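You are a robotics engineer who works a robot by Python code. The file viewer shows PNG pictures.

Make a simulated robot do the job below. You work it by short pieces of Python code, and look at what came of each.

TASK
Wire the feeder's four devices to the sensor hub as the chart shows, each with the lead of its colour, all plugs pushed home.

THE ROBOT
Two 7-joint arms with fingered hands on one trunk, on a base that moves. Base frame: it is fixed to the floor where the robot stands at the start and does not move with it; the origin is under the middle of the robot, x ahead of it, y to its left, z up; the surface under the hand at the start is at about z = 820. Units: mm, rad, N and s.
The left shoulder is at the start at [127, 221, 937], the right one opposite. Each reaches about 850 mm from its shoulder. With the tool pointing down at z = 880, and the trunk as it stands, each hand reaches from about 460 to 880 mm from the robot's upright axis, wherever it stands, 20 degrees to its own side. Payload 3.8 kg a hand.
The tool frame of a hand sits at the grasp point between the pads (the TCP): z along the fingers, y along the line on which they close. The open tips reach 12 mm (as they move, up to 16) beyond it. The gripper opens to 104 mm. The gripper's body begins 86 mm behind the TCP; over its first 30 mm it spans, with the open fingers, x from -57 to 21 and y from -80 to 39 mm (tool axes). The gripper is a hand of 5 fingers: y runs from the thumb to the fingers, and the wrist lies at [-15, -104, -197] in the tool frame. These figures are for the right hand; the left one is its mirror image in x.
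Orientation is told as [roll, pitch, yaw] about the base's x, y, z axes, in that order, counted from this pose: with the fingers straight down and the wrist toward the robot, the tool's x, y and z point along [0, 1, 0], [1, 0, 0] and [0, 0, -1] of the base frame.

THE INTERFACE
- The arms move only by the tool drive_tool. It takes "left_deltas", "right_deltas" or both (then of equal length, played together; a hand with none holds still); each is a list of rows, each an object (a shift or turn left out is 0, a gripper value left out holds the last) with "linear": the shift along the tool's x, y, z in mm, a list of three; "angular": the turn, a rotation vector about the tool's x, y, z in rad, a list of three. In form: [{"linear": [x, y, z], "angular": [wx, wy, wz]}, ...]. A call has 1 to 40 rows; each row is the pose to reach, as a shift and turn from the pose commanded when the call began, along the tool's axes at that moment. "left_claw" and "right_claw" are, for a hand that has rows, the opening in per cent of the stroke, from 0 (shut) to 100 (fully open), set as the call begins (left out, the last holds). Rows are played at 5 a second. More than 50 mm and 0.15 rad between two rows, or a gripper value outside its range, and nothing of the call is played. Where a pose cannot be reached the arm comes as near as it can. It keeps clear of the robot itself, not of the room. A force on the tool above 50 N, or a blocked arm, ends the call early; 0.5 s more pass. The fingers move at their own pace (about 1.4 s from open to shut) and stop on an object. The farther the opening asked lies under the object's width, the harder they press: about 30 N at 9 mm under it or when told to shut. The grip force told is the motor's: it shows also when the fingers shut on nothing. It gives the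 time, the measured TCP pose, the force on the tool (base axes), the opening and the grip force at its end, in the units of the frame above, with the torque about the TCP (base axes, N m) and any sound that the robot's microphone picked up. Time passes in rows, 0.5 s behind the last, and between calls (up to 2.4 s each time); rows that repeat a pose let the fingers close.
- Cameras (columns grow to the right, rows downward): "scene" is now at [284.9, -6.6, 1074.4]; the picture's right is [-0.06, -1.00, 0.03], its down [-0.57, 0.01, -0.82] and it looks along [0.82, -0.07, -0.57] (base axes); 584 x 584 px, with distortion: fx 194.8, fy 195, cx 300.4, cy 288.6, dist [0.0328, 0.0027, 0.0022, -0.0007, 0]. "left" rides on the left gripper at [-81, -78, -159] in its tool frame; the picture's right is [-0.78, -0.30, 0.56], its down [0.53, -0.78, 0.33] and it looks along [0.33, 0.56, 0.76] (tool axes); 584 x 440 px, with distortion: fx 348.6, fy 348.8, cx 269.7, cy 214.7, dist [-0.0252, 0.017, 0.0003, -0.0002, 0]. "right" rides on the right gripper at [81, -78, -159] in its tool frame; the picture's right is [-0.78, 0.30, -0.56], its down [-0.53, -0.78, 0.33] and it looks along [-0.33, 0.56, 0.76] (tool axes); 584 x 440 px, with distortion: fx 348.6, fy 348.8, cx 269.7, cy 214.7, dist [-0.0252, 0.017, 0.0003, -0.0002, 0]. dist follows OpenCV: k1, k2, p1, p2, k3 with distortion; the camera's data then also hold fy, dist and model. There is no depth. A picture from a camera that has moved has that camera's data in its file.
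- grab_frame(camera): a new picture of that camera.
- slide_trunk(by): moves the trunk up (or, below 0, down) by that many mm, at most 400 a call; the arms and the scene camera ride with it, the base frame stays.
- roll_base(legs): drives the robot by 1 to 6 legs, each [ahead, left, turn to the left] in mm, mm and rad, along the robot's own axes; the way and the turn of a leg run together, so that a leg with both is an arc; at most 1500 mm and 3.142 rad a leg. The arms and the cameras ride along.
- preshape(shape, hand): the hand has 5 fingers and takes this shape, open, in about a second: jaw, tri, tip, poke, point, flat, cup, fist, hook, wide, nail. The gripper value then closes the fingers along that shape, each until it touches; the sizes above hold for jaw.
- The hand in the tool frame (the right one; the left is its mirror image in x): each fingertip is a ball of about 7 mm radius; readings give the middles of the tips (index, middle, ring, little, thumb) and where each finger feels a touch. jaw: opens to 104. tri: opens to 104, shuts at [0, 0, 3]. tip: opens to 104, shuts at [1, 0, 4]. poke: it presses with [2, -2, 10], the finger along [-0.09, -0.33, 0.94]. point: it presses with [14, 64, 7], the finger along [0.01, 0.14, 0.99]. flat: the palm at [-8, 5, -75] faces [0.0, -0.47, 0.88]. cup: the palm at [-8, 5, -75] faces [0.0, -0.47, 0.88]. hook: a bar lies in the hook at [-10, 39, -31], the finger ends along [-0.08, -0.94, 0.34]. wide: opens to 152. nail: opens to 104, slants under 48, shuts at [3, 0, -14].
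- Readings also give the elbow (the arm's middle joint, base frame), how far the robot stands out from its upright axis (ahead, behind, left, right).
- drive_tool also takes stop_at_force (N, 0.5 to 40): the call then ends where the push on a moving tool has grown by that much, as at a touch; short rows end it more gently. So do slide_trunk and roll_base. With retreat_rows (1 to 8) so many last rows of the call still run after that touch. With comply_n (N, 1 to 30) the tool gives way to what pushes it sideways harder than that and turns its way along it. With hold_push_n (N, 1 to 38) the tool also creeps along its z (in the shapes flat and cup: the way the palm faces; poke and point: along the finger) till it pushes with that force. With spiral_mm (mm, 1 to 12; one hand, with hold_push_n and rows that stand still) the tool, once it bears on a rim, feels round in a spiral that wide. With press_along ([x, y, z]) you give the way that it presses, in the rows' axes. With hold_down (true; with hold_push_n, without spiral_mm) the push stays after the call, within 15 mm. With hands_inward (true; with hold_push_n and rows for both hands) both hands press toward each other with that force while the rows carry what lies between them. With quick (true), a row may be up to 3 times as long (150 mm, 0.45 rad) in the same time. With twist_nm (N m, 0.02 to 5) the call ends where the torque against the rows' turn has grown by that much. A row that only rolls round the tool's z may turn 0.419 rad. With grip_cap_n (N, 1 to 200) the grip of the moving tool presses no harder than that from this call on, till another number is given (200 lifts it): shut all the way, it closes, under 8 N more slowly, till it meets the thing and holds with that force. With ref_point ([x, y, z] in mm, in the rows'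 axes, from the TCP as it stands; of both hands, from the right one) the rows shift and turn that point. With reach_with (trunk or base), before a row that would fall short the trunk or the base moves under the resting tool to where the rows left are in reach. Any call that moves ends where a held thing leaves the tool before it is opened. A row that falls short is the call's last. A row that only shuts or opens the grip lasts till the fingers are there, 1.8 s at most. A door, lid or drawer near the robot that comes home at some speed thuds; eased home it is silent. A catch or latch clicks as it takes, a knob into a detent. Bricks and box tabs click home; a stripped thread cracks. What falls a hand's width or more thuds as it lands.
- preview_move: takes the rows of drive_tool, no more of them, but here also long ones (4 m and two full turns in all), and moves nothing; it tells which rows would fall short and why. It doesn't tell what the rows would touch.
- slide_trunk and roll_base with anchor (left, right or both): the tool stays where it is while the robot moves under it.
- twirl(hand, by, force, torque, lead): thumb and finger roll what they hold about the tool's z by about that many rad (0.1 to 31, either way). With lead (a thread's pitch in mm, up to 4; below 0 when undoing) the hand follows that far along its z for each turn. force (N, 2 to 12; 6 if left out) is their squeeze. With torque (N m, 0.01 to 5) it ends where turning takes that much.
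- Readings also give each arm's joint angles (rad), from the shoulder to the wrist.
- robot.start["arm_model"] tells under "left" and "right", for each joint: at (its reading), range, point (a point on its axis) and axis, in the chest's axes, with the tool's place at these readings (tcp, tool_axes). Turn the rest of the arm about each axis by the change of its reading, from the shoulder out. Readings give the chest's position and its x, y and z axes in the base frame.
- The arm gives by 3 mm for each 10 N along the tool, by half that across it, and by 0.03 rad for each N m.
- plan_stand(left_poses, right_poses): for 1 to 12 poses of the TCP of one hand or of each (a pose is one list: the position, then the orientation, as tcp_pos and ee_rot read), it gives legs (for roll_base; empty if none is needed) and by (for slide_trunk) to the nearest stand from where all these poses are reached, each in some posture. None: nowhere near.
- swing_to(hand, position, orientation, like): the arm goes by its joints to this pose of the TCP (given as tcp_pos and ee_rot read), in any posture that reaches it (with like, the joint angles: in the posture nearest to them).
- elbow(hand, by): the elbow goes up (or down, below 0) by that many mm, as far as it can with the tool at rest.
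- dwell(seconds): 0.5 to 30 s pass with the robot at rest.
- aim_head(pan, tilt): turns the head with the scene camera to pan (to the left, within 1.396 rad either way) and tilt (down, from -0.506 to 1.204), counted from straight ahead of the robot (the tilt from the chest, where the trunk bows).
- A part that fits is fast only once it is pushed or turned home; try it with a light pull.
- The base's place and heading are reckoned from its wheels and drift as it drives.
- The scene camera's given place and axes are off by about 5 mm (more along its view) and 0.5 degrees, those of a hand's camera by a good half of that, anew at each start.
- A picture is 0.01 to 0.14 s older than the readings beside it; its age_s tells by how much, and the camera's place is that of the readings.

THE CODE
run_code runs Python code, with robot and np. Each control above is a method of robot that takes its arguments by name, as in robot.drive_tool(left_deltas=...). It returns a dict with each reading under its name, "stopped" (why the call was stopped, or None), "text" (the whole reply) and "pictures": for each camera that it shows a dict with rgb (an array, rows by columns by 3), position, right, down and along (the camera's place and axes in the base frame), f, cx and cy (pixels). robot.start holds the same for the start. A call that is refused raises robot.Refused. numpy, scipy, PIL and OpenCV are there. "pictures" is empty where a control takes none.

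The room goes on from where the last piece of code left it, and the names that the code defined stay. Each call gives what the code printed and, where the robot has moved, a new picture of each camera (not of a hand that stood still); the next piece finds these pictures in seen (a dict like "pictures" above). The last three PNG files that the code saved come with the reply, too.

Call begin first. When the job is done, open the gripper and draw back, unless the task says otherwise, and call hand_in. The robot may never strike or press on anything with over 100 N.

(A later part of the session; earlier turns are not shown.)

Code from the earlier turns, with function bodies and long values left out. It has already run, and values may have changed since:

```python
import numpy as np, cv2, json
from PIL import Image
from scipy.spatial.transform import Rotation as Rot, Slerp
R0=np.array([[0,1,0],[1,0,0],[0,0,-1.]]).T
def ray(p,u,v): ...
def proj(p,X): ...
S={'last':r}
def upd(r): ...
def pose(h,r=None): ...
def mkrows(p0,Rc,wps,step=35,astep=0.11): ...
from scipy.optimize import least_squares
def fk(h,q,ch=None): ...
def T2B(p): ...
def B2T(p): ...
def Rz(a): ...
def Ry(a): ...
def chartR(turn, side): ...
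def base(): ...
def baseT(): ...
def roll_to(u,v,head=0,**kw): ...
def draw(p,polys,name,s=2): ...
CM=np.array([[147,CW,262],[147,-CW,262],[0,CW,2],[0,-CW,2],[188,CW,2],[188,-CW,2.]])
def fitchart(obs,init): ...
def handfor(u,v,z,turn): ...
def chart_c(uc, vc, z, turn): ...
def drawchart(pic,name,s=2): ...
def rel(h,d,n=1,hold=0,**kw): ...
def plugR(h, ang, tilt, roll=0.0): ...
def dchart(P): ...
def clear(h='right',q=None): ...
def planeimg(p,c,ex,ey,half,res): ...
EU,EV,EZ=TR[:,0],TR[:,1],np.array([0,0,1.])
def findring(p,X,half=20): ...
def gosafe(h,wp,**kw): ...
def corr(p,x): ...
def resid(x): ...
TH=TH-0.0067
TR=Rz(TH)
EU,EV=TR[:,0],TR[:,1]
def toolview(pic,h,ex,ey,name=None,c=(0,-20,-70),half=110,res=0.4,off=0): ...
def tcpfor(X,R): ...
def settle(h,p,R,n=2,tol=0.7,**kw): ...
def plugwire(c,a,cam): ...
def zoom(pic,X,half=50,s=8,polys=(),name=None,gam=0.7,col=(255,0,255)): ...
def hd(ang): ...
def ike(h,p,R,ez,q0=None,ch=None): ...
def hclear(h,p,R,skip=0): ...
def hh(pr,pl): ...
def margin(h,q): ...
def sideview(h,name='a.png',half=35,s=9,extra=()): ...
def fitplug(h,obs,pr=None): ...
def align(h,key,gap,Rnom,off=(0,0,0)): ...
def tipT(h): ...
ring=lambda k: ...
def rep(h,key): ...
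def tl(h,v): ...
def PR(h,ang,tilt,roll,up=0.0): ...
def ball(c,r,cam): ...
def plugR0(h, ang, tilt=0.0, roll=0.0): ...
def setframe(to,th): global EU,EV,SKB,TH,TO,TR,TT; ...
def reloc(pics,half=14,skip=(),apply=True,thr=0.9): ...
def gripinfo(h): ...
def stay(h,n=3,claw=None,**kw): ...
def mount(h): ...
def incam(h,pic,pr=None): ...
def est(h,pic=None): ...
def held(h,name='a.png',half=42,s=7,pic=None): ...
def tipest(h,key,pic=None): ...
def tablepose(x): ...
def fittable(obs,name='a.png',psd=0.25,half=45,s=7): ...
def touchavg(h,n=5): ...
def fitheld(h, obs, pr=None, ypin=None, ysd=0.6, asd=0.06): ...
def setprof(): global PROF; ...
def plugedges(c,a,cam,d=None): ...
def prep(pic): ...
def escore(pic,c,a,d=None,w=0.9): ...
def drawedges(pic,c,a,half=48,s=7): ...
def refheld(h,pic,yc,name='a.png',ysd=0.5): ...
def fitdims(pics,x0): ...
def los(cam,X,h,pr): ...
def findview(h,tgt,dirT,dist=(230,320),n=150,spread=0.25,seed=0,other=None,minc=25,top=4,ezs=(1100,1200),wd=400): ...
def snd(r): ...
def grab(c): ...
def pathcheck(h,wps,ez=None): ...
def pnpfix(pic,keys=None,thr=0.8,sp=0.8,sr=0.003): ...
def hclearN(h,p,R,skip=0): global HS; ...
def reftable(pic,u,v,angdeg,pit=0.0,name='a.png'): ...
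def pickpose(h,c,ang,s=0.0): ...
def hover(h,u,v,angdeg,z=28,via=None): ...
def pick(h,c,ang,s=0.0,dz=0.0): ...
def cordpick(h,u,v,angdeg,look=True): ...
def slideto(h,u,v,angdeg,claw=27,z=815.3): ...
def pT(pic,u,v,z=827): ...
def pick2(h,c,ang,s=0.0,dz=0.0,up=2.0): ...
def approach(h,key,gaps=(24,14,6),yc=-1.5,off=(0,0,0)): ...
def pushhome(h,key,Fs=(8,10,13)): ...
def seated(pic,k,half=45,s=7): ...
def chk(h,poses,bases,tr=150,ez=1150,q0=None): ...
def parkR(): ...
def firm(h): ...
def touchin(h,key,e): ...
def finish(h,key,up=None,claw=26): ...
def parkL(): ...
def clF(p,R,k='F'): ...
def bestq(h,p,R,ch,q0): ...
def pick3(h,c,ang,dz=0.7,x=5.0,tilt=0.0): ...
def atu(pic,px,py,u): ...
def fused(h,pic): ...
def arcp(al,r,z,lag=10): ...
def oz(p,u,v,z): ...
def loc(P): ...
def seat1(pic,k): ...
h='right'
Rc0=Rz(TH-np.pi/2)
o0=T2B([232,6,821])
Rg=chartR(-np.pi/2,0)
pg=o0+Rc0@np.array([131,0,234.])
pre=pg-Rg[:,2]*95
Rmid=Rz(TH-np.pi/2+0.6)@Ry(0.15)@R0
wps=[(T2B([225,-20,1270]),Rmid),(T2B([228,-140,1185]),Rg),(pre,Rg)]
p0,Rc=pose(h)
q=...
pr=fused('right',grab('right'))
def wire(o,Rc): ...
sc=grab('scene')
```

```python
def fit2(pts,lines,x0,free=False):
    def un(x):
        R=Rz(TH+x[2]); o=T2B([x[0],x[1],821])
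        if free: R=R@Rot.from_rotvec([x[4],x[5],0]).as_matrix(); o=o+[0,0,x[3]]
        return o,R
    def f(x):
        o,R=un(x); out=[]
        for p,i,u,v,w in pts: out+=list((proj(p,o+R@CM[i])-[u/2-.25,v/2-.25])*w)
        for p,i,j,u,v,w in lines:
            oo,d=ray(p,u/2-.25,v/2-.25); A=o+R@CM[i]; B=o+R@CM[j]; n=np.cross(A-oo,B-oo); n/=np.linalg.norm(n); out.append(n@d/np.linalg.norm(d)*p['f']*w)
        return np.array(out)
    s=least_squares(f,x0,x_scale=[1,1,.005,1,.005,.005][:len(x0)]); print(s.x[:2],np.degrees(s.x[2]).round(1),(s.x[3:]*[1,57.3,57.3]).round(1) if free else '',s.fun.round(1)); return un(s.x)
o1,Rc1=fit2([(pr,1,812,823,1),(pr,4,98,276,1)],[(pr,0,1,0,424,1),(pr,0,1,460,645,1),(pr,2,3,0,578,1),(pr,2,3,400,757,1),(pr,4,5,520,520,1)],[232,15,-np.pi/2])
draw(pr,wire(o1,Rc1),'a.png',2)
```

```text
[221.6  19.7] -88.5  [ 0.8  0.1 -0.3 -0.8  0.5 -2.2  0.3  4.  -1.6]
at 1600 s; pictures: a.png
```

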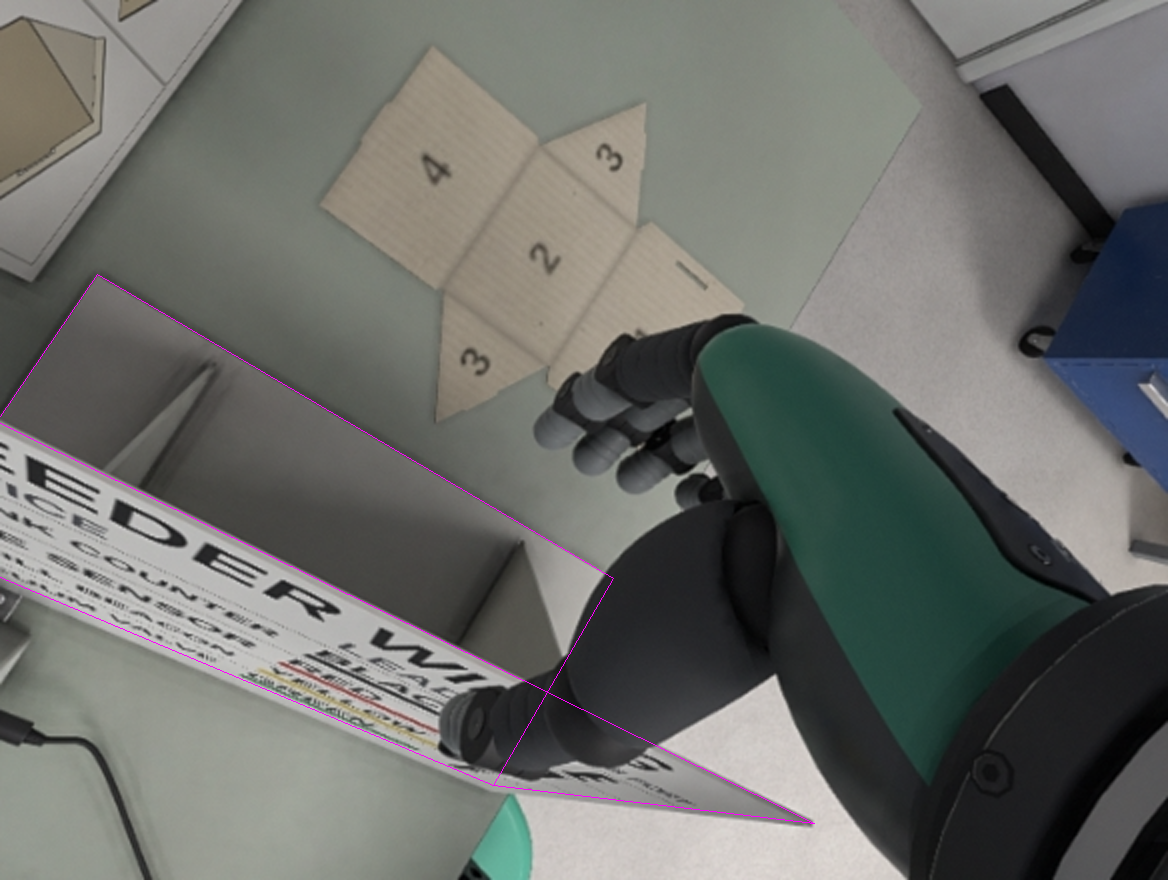

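```python
turn1=Rot.from_matrix(TR.T@Rc1).as_euler('xyz')[2]
Rg=chartR(turn1,0); pg=o1+Rc1@np.array([131.5,0,233.])
r=gosafe(h,[(pg-Rg[:,2]*75,Rg)],step=12,claw=60,hold=2)
r=gosafe(h,[(pg,Rg)],step=8,stop_at_force=3,hold=1)
pr=fused('right',grab('right')); draw(pr,wire(o1,Rc1),'a.png',2)
```

```text
right [ 224.6 -149.5 1118.8] F [0.0, -0.7, 0.4] open 62.0 None [1.52, 1.271, -1.189, 1.124, 1.297, -1.794, 1.34] {'elbow': [-98.0, -73.0, 1263.0], 'ce': 147, 'cf': 164, 'cw': 207}
right [ 227.2 -112.8 1052.6] F [-1.0, -0.2, -0.3] open 62.0 None [1.361, 1.319, -1.215, 1.304, 1.354, -1.656, 1.497] {'elbow': [-112.0, -78.0, 1248.0], 'ce': 141, 'cf': 138, 'cw': 142}
at 1605 s; pictures: scene, right, a.png
```

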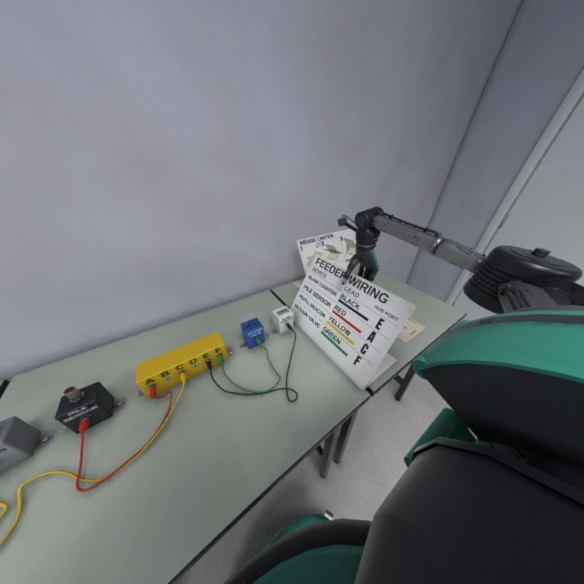

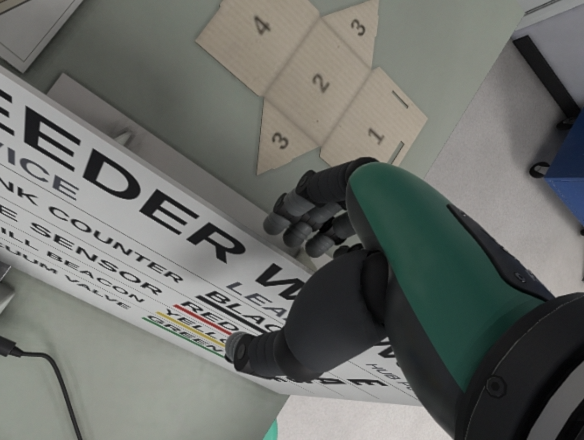

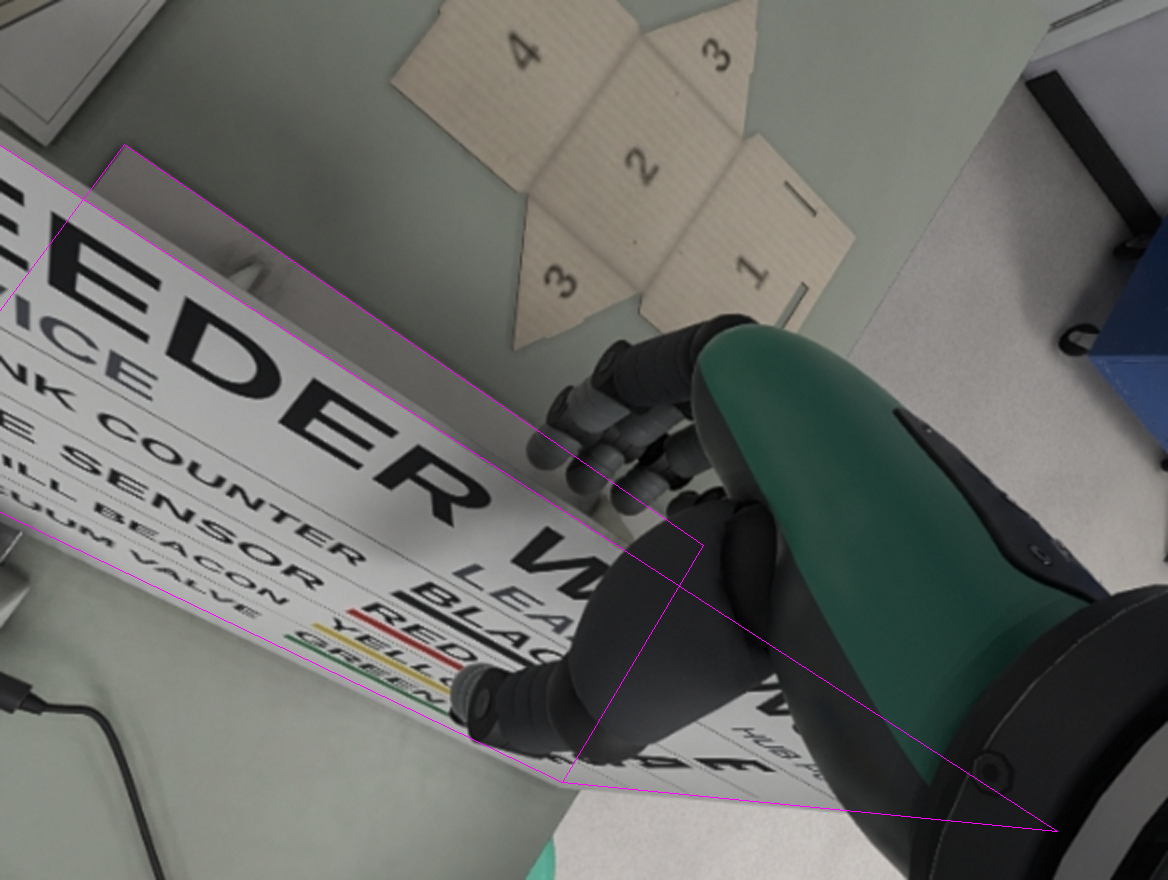

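```python
rel(h,Rg[:,1]*1.5,1,1)
r=stay(h,4,claw=20); r=stay(h,8,claw=0,grip_cap_n=200); gripinfo(h); print(r['text'])
pr=fused('right',grab('right')); draw(pr,wire(o1,Rc1),'a.png',2)
```

```text
tcp [ 227.5 -112.2 1053.1] grip 30.2 open 0.0 F [ 0.  -0.   0.1] | idx [6.6, 3.3, 4.4] [6.7, -0.5, 3.7] | thb [0.8, -7.8, 1.9] [0.2, -4.0, 2.7] | other [[-11.8, -0.5, 2.9], [-28.1, -1.9, -0.4], [-42.5, -1.8, -13.3]] None
clock: 1609.9
left_tcp_pos: [640.8, 508.0, 1282.8]
left_ee_rot: [0.004, 0.003, 0.249]
left_wrist_force: [-0.2, -0.4, -0.5]
left_mean force: [0.01, -0.1, -0.27]
left_moment: [0.0, -0.01, 0.02]
left_opening: 25.6
left_gripper_force: 0.0
left_shape: nail
left_fingertips: [[-2.7, 19.6, -14.2], [7.9, -2.0, -47.7], [24.9, -6.8, -55.0], [36.4, -7.7, -62.0], [-3.1, -21.3, -15.8]]
left_joint angles: [1.482, 1.22, -0.75, 1.778, 1.258, -1.747, 0.562]
left_elbow: [303.3, 592.2, 1271.9]
right_tcp_pos: [700.9, -398.4, 1053.1]
right_ee_rot: [-0.003, 0.523, -1.457]
right_wrist_force: [0.0, 0.1, -0.9]
right_mean force: [0.03, -0.03, 0.12]
right_moment: [-0.01, -0.16, 0.02]
right_opening: 0.0
right_gripper_force: 30.2
right_shape: jaw
right_fingertips: [[6.6, 3.3, 4.4], [-11.8, 3.4, 2.9], [-28.1, 3.3, 0.3], [-41.1, 1.7, -11.5], [0.8, -7.8, 1.9]]
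right_touch: [[6.7, -0.5, 3.7], [-11.8, -0.5, 2.9], [-28.1, -1.9, -0.4], [-42.5, -1.8, -13.3], [0.2, -4.0, 2.7]]
right_joint angles: [1.36, 1.318, -1.213, 1.297, 1.358, -1.655, 1.485]
right_elbow: [358.2, -392.8, 1246.7]
right joints allow a turn about the tool's z of: [0.873, -2.269]
trunk travel left (down, up): [-335.0, 121.0]
robot x, y, heading: [200.9, 97.4, 0.076]
stands out: [536.0, 365.0, 561.0, 611.0]
chest position: [182.4, 91.9, 1264.0]
chest axes: [[0.9961, 0.0782, -0.0405], [-0.0783, 0.9969, 0.0002], [0.0403, 0.003, 0.9992]]
head pan, tilt: [-0.602, 0.55]
at 1610 s; pictures: scene, right, a.png
```

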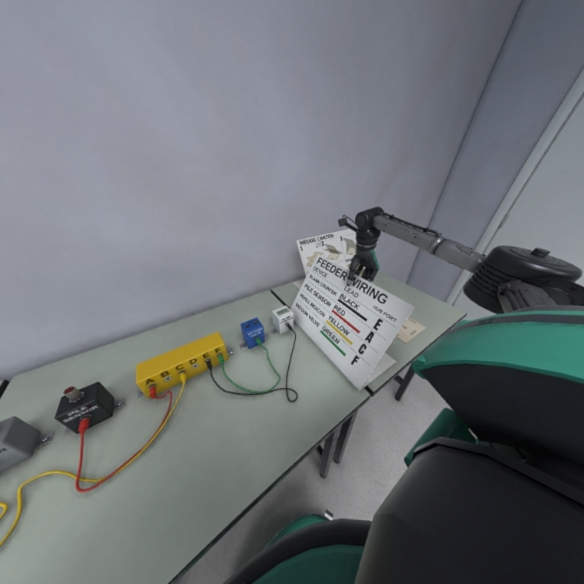

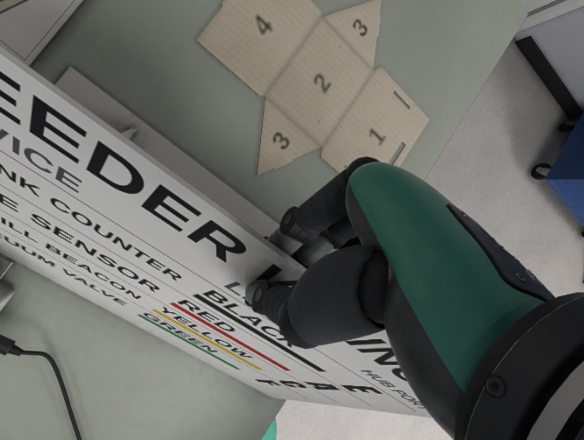

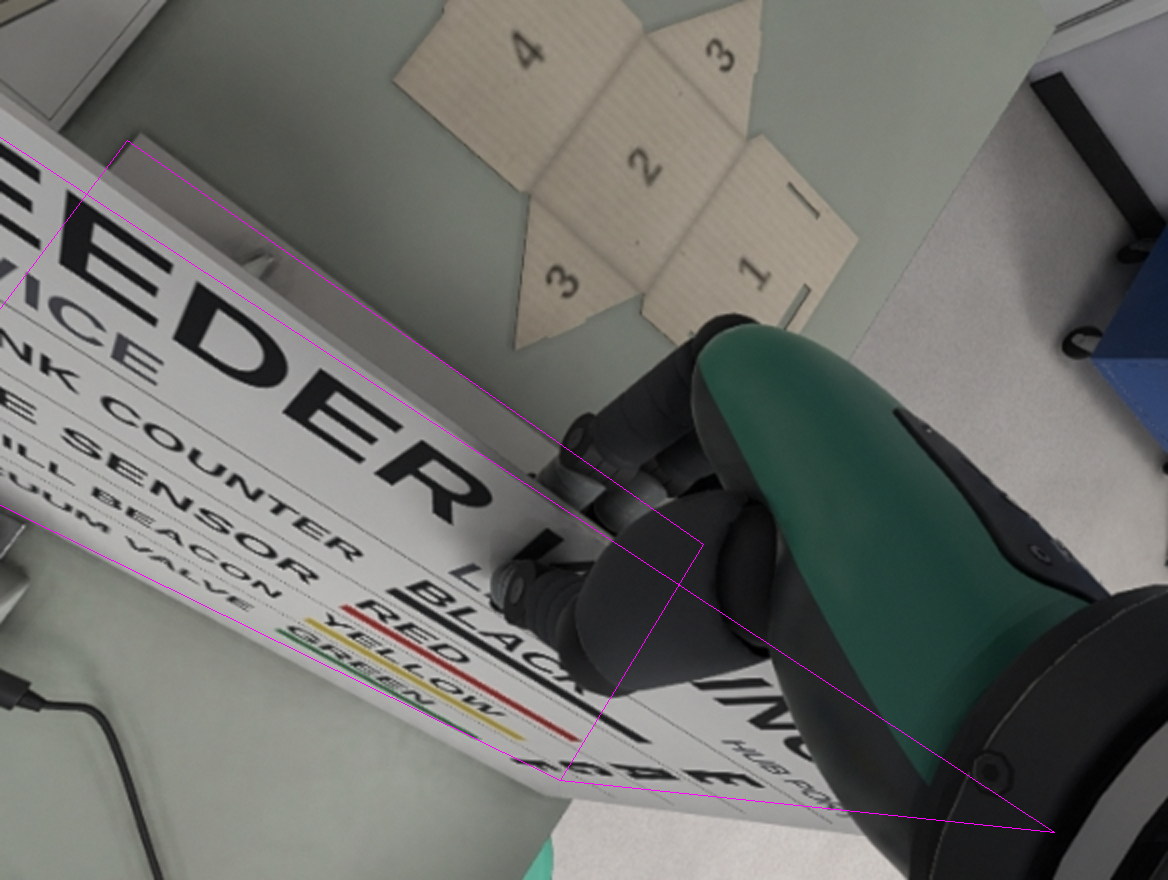

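```python
r=rel(h,EZ*40-EU*4,8,3); gripinfo(h); print(r['right_mean force'],r['right_moment'],snd(r))
pr=fused('right',grab('right')); sc=grab('scene')
draw(pr,wire(o1+EZ*40-EU*4,Rc1),'a.png',2); 
Image.fromarray(zoom(sc,o1+Rc1@[80,0,150],110,5,wire(o1+EZ*40-EU*4,Rc1))).save('b.png')
```

```text
tcp [ 222.6 -112.5 1091.1] grip 30.4 open 0.0 F [-0.1 -0.2 -2.9] | idx [6.5, 3.8, 3.9] [6.3, 1.6, 3.5] | thb [0.8, -7.8, 1.9] [0.5, -3.2, 1.5] | other [[-12.5, -2.1, 3.4], [-26.7, -4.4, 0.0]] None
[-0.1, -0.19, -2.95] [-0.07, -0.04, 0.03] []
at 1612 s; pictures: scene, right, a.png, b.png
```

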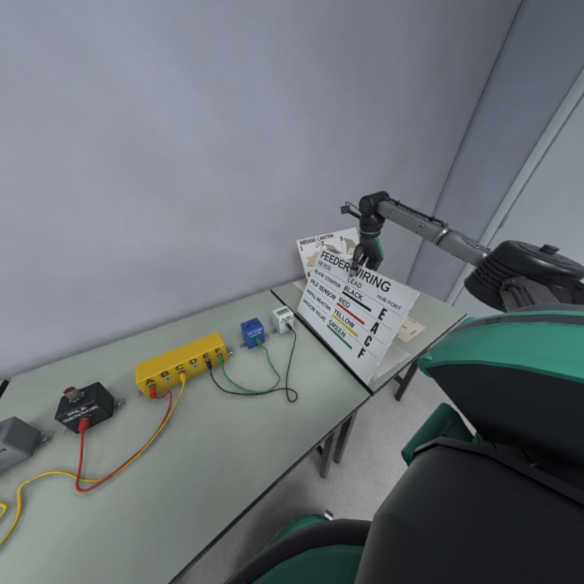

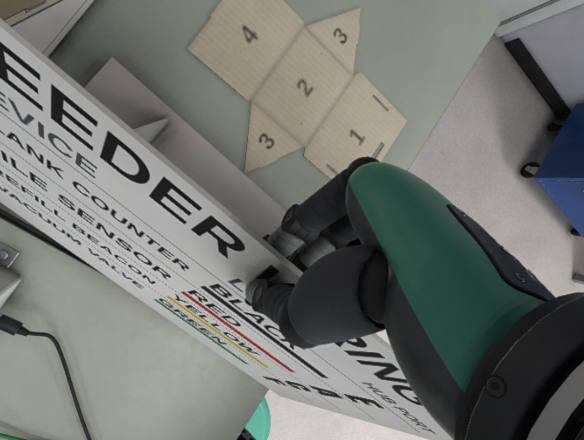

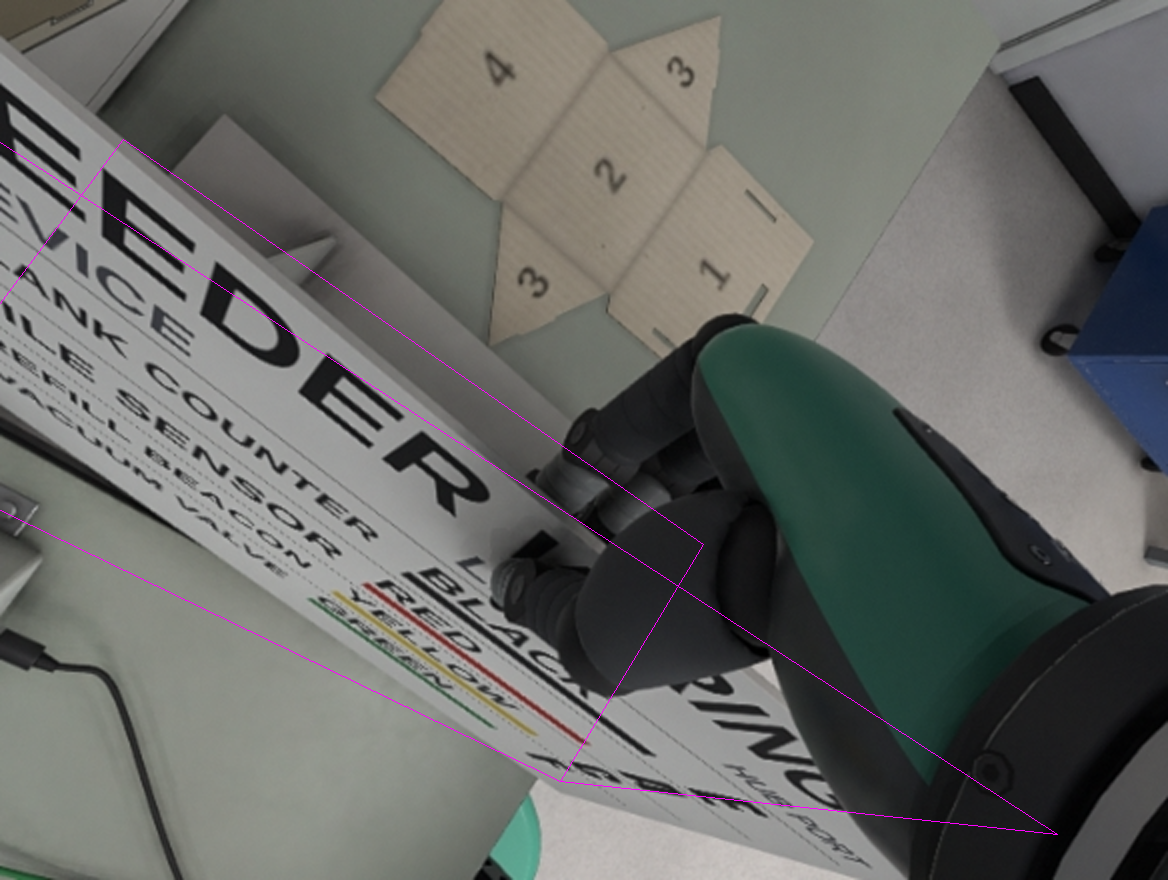

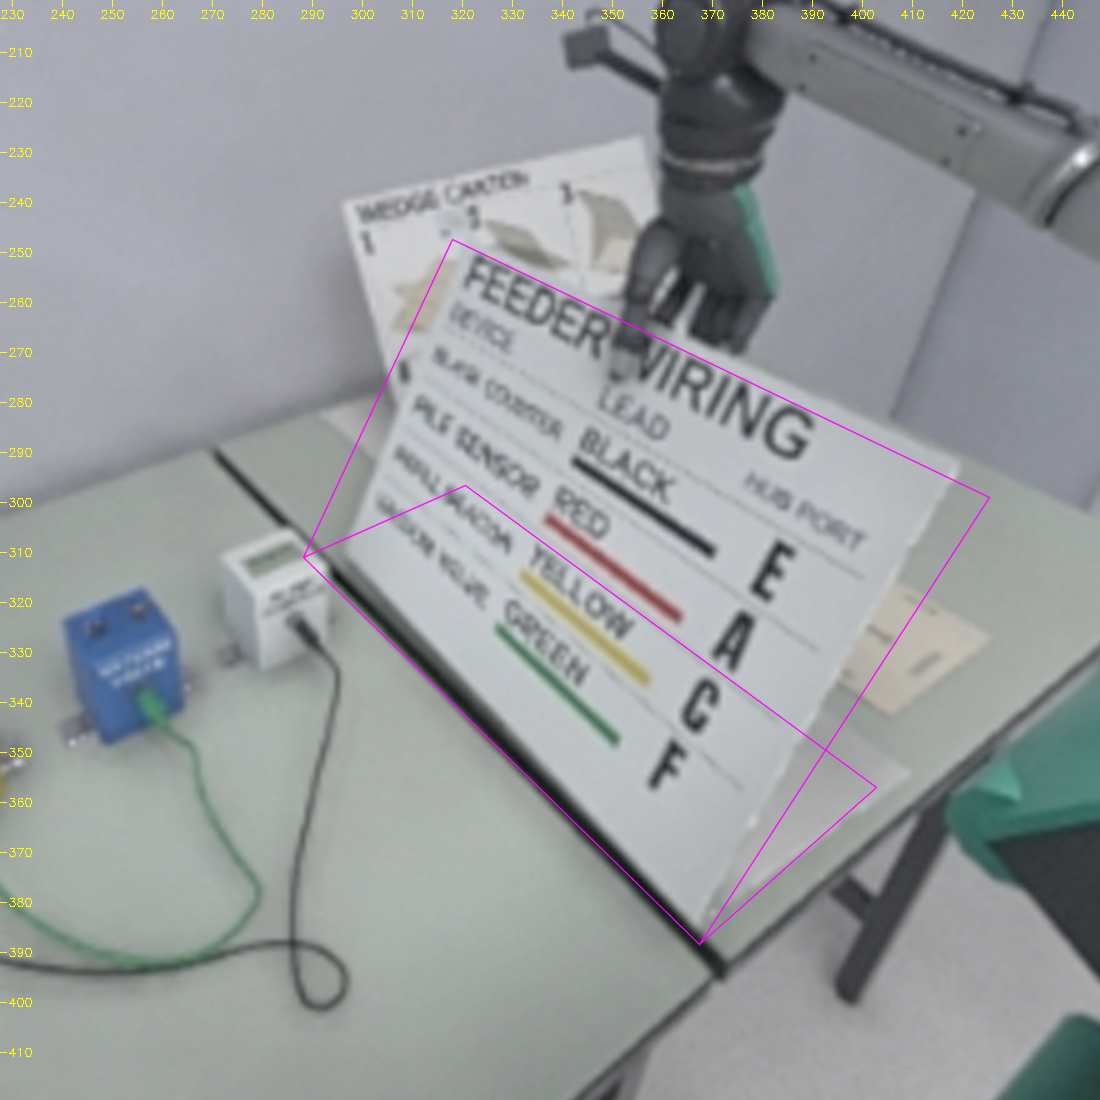

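```python
def zs(x,y): return 2*(227.6+x/5)+.5,2*(199.6+y/5)+.5
o2,Rc2=fit2([(pr,4,224,115,1),(sc,0,*zs(463,245),.7),(sc,1,*zs(958,463),.7),(sc,2,*zs(340,553),.7),(sc,3,*zs(706,932),.7),(sc,5,*zs(910,772),.7)],[(pr,0,1,0,58,1),(pr,0,1,430,403,1),(pr,2,3,0,405,1),(pr,2,3,500,750,1),(pr,4,5,560,415,1),(pr,1,3,700,830,1)],[220,0,-np.pi/2,40,0,0],free=True)
draw(pr,wire(o2,Rc2),'a.png',2)
p,R=pose(h); relp=Rc2.T@(p-o2); relR=Rc2.T@R; print(relp,relR.round(2).tolist()); print([B2T(o2+Rc2@c).round().tolist() for c in CM])
```

```text
[212.1  -1. ] -94.2 [34.  -5.4 -5.3] [-2.5  0.6  0.2  0.6  0.9  0.1  0.9  1.8  0.3  0.7  1.5  1.4  1.5 -1.1
  1.   0.6  1.3  1.4]
[131.9  -3.2 225.5] [[-0.1, 0.81, -0.57], [0.99, 0.14, 0.02], [0.1, -0.57, -0.82]]
[[437.0, -141.0, 1109.0], [20.0, -108.0, 1148.0], [421.0, -17.0, 837.0], [4.0, 15.0, 877.0], [408.0, -204.0, 855.0], [-9.0, -171.0, 894.0]]
at 1612 s; pictures: a.png
```

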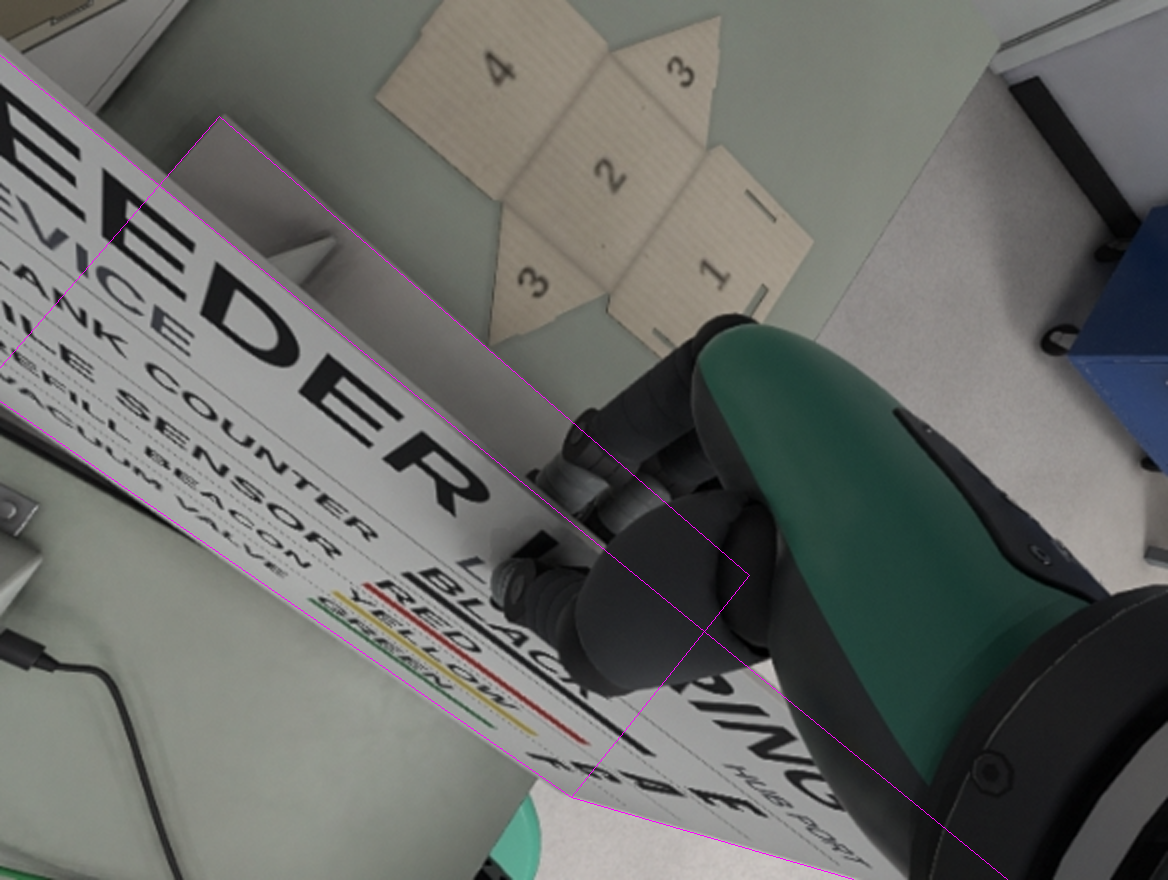

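```python
d2r=np.radians
carry=[chart_c(212,-95,940,d2r(-92)),chart_c(212,110,945,d2r(-78)),chart_c(200,300,945,d2r(-42)),chart_c(170,440,940,d2r(-12)),chart_c(100,492,925,0)]
down=[handfor(-12,492,850,0),handfor(-12,492,821,0),handfor(66,492,821,0)]
p0,Rc=pose(h); print(robot.preview_move(right_deltas=mkrows(p0,Rc,carry+down,200,0.5))['text'].split('\n')[0])
q=np.array(S['last']['right_joint angles'])
for row in mkrows(p0,Rc,carry+down,70,0.25):
    p=p0+Rc@row['linear']; R=Rc@Rot.from_rotvec(row['angular']).as_matrix(); Rk=R@relR.T; ok_=p-Rk@relp
    Cs=np.array([B2T(ok_+Rk@c) for c in CM])
    q,e=ike(h,p,R,1260,q0=q); pts=fk(h,q)[2]
    print(B2T(p).round(),q.round(2).tolist(),round(e,3),round(margin(h,q),2),'el',B2T(pts[3]).round(),'chart u',Cs[:,0].min().round(),Cs[:,0].max().round(),'zmin',Cs[:,2].min().round(),'topR',Cs[1].round())
```

```text
every row is in reach
[ 215. -123. 1128.] [1.43, 1.35, -1.08, 1.29, 1.36, -1.8, 1.41] 0.0 0.2 el [-120.  -82. 1260.] chart u -5.0 429.0 zmin 889.0 topR [  10. -125. 1175.]
[ 207. -133. 1166.] [1.37, 1.35, -0.89, 1.24, 1.34, -1.88, 1.33] 0.0 0.13 el [-121.  -82. 1260.] chart u -1.0 425.0 zmin 942.0 topR [   0. -141. 1202.]
[ 211.  -64. 1167.] [1.37, 1.36, -0.93, 1.46, 1.44, -1.87, 1.47] 0.0 0.13 el [-126.  -83. 1260.] chart u -2.0 426.0 zmin 944.0 topR [   5.  -89. 1204.]
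[ 214.    4. 1169.] [1.41, 1.33, -0.98, 1.62, 1.49, -1.88, 1.59] 0.0 0.13 el [-115.  -80. 1260.] chart u -8.0 432.0 zmin 945.0 topR [  10.  -37. 1205.]
[ 217.   72. 1171.] [1.46, 1.25, -1.03, 1.72, 1.53, -1.89, 1.7] 0.0 0.12 el [ -93.  -71. 1260.] chart u -13.0 437.0 zmin 947.0 topR [  18.   14. 1207.]
[ 220.  139. 1171.] [1.5, 1.12, -1.07, 1.76, 1.55, -1.88, 1.66] 0.0 0.13 el [ -60.  -55. 1260.] chart u -23.0 437.0 zmin 947.0 topR [  37.   41. 1207.]
[ 223.  206. 1171.] [1.53, 0.97, -1.1, 1.75, 1.55, -1.88, 1.6] 0.0 0.13 el [ -23.  -28. 1260.] chart u -22.0 428.0 zmin 947.0 topR [  65.   72. 1207.]
[ 226.  272. 1171.] [1.54, 0.78, -1.12, 1.7, 1.53, -1.88, 1.52] 0.0 0.13 el [  15.   10. 1260.] chart u -10.0 410.0 zmin 947.0 topR [  99.  108. 1207.]
[ 220.  324. 1169.] [1.55, 0.65, -1.14, 1.66, 1.53, -1.87, 1.45] 0.0 0.14 el [  39.   42. 1260.] chart u -2.0 380.0 zmin 945.0 topR [ 123.  141. 1205.]
[ 213.  377. 1167.] [1.56, 0.5, -1.15, 1.6, 1.51, -1.87, 1.36] 0.0 0.14 el [  59.   81. 1260.] chart u 13.0 345.0 zmin 944.0 topR [ 149.  179. 1204.]
[ 206.  429. 1166.] [1.56, 0.33, -1.15, 1.5, 1.48, -1.86, 1.25] 0.0 0.14 el [  75.  127. 1260.] chart u 34.0 306.0 zmin 942.0 topR [ 178.  224. 1202.]
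[ 172.  459. 1158.] [1.56, 0.29, -1.19, 1.58, 1.51, -1.84, 1.27] 0.0 0.17 el [  78.  139. 1260.] chart u 19.0 250.0 zmin 934.0 topR [ 166.  252. 1194.]
[ 138.  489. 1151.] [1.57, 0.23, -1.22, 1.63, 1.53, -1.81, 1.28] 0.0 0.2 el [  81.  157. 1260.] chart u 6.0 194.0 zmin 927.0 topR [ 153.  282. 1187.]
[ 129.  489. 1113.] [1.58, 0.28, -1.34, 1.7, 1.55, -1.69, 1.31] 0.0 0.32 el [  79.  144. 1260.] chart u -3.0 185.0 zmin 889.0 topR [ 144.  282. 1149.]
[ 120.  489. 1076.] [1.59, 0.31, -1.46, 1.75, 1.55, -1.57, 1.34] 0.0 0.43 el [  77.  136. 1260.] chart u -12.0 176.0 zmin 852.0 topR [ 135.  282. 1112.]
[ 120.  489. 1047.] [1.6, 0.32, -1.55, 1.76, 1.55, -1.48, 1.34] 0.0 0.52 el [  77.  134. 1260.] chart u -12.0 176.0 zmin 823.0 topR [ 135.  282. 1083.]
[ 159.  489. 1047.] [1.6, 0.28, -1.55, 1.6, 1.56, -1.48, 1.22] 0.0 0.52 el [  79.  145. 1260.] chart u 27.0 215.0 zmin 823.0 topR [ 174.  282. 1083.]
[ 198.  489. 1047.] [1.6, 0.22, -1.55, 1.43, 1.57, -1.48, 1.1] 0.0 0.52 el [  81.  160. 1260.] chart u 66.0 254.0 zmin 823.0 topR [ 213.  282. 1083.]
at 1612 s; pictures: scene
```

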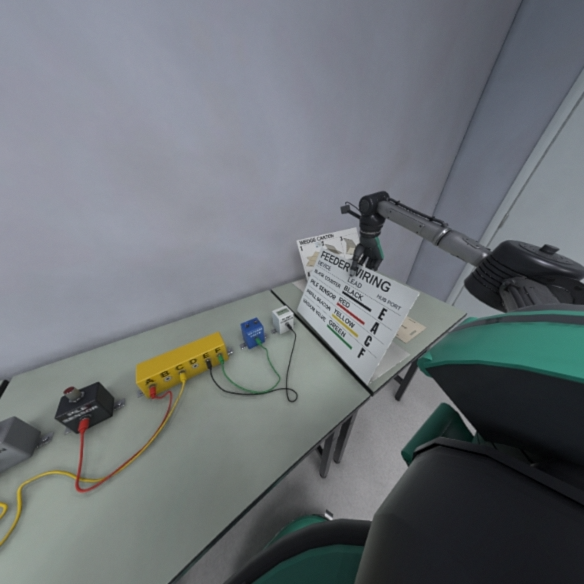

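```python
def chartnow():
    p,R=pose('right'); Rk=R@relR.T; return p-Rk@relp,Rk
def elclear():
    o,Rk=chartnow(); pts=fk('right',S['last']['right_joint angles'])[2]; e,w=pts[3],pts[5]
    E=[o+Rk@(CM[i]+(CM[j]-CM[i])*s) for i,j in ((0,1),(1,3)) for s in np.linspace(0,1,20)]
    return round(min(np.linalg.norm(x-e) for x in E)-75),round(min(np.linalg.norm(x-(e+(w-e)*s)) for x in E for s in np.linspace(0,1,10))-42),B2T(e).round()
r=upd(robot.elbow(hand='right',by=50)); print(elclear(),r['stopped'])
r=gosafe(h,carry[:1],step=12,astep=0.04); print(elclear(),snd(r))
r=gosafe(h,carry[1:2],step=16,astep=0.04,hold=1); print(elclear(),snd(r))
upd(robot.aim_head(pan=-0.3,tilt=0.55))
pr=fused('right',grab('right')); sc=grab('scene'); draw(pr,wire(*chartnow()),'a.png',2); draw(sc,wire(*chartnow()),'b.png',2)
```

```text
(134, 119, array([-117.,  -78., 1303.])) None
right [ 206.5 -133.5 1167.5] F [-0.8, -0.3, -2.7] open 0.0 None [2.183, 1.377, -1.915, 1.241, 1.583, -1.709, 1.346] {'elbow': [-137.0, -84.0, 1307.0], 'ce': 200, 'cf': 213, 'cw': 253}
(106, 96, array([-137.,  -84., 1307.])) []
right [ 218.2   74.4 1170.1] F [-0.6, 0.6, -2.8] open 0.0 None [2.244, 1.257, -1.969, 1.719, 1.731, -1.662, 1.705] {'elbow': [-112.0, -73.0, 1324.0], 'ce': 204, 'cf': 233, 'cw': 302}
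(123, 110, array([-112.,  -73., 1324.])) []
at 1620 s; pictures: scene, right, a.png, b.png
```

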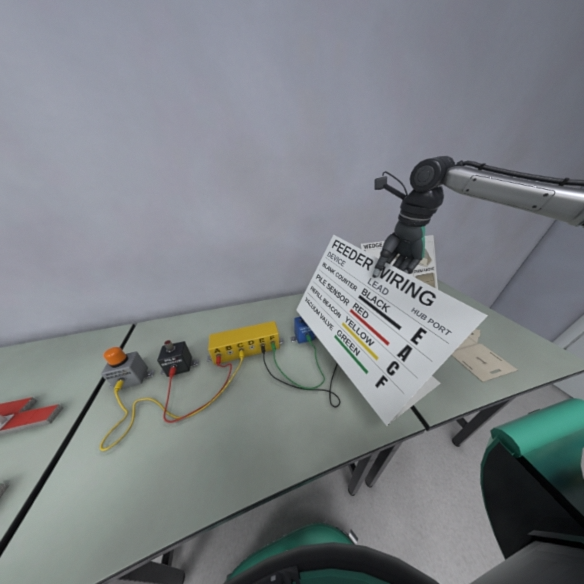

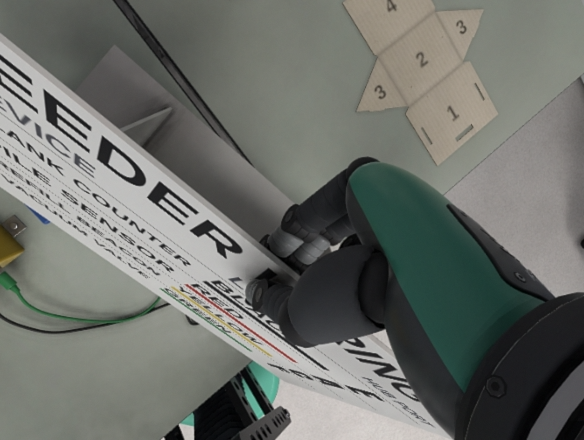

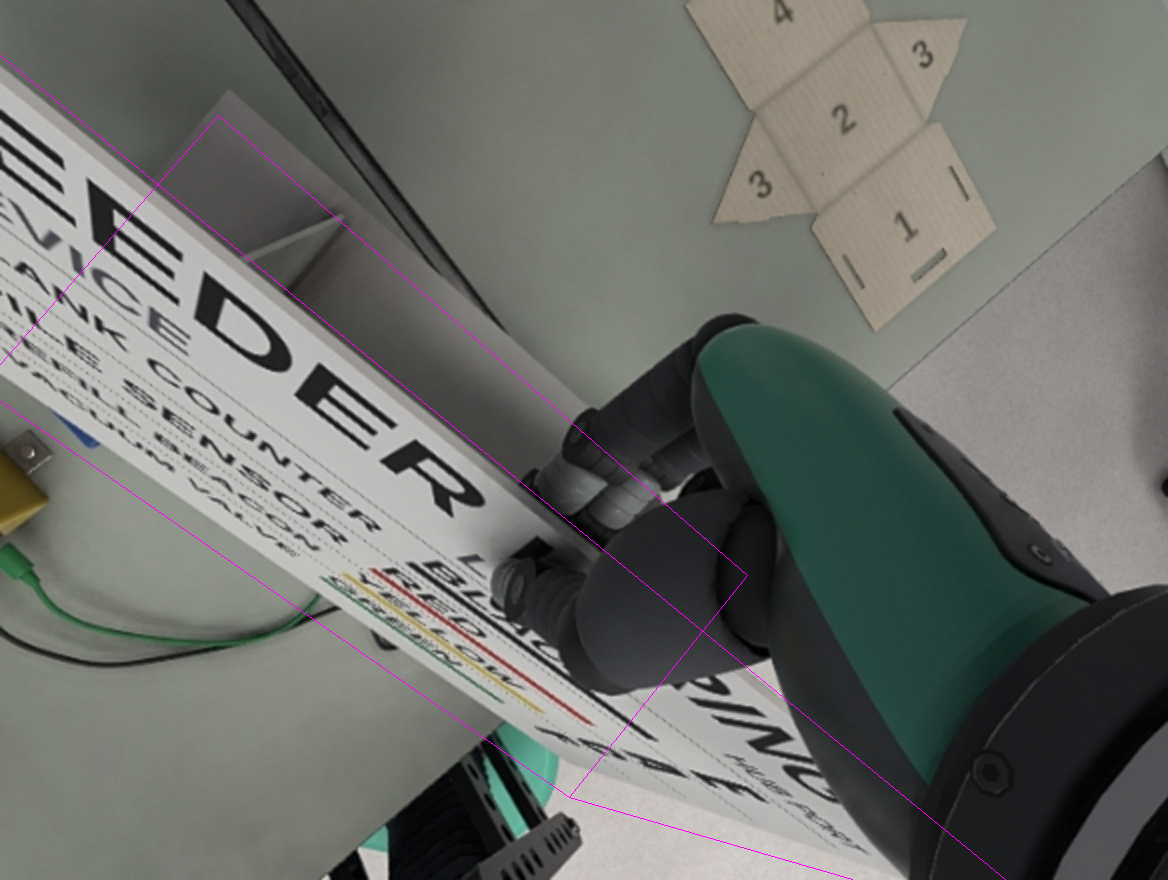

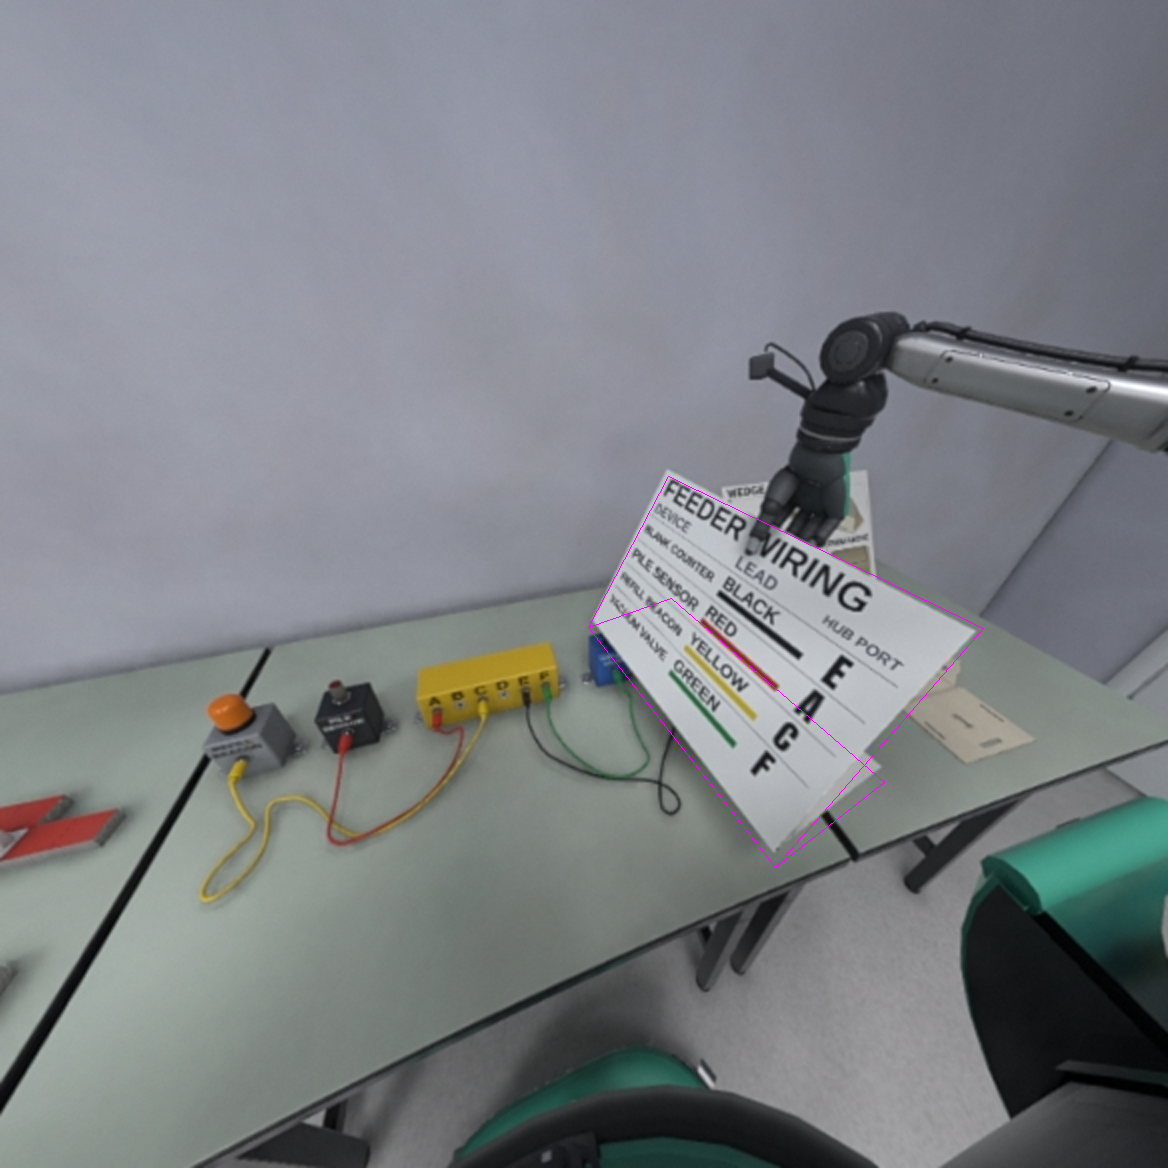

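```python
r=gosafe(h,carry[2:3],step=16,astep=0.045); print(elclear(),snd(r))
r=gosafe(h,carry[3:4],step=16,astep=0.045); print(elclear(),snd(r))
r=gosafe(h,carry[4:5],step=12,astep=0.04,hold=2); print(elclear(),snd(r)); gripinfo(h)
upd(robot.aim_head(pan=0.1,tilt=0.8))
pr=fused('right',grab('right')); sc=grab('scene'); pl=fused('left',grab('left')); draw(pr,wire(*chartnow()),'a.png',2); draw(sc,wire(*chartnow()),'b.png',2)
```

```text
right [ 222.7  270.8 1168.6] F [0.2, -0.1, -2.8] open 0.0 None [2.089, 0.831, -1.841, 1.712, 1.868, -1.517, 1.475] {'elbow': [-15.0, 2.0, 1363.0], 'ce': 238, 'cf': 271, 'cw': 426}
(145, 127, array([ -15.,    2., 1363.])) []
right [ 208.2  430.5 1164.7] F [-0.6, 0.1, -1.8] open 0.0 None [1.993, 0.386, -1.742, 1.499, 1.923, -1.473, 1.19] {'elbow': [50.0, 114.0, 1372.0], 'ce': 308, 'cf': 341, 'cw': 558}
(167, 139, array([  50.,  114., 1372.])) []
right [ 137.3  487.9 1152.2] F [-0.1, 0.5, -3.1] open 0.0 None [1.998, 0.29, -1.702, 1.641, 1.939, -1.422, 1.222] {'elbow': [57.0, 143.0, 1373.0], 'ce': 329, 'cf': 362, 'cw': 607}
(175, 141, array([  57.,  143., 1373.])) []
tcp [ 137.3  487.9 1152.2] grip 30.4 open 0.0 F [ 0.3  0.2 -3.2] | idx [6.5, 3.8, 3.9] [6.3, 0.4, 4.7] | thb [0.8, -7.8, 1.9] [-0.3, -4.0, 0.7] | other [[-8.5, -0.8, 4.0], [-27.7, -4.1, 0.7]] None
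at 1630 s; pictures: scene, right, a.png, b.png
```

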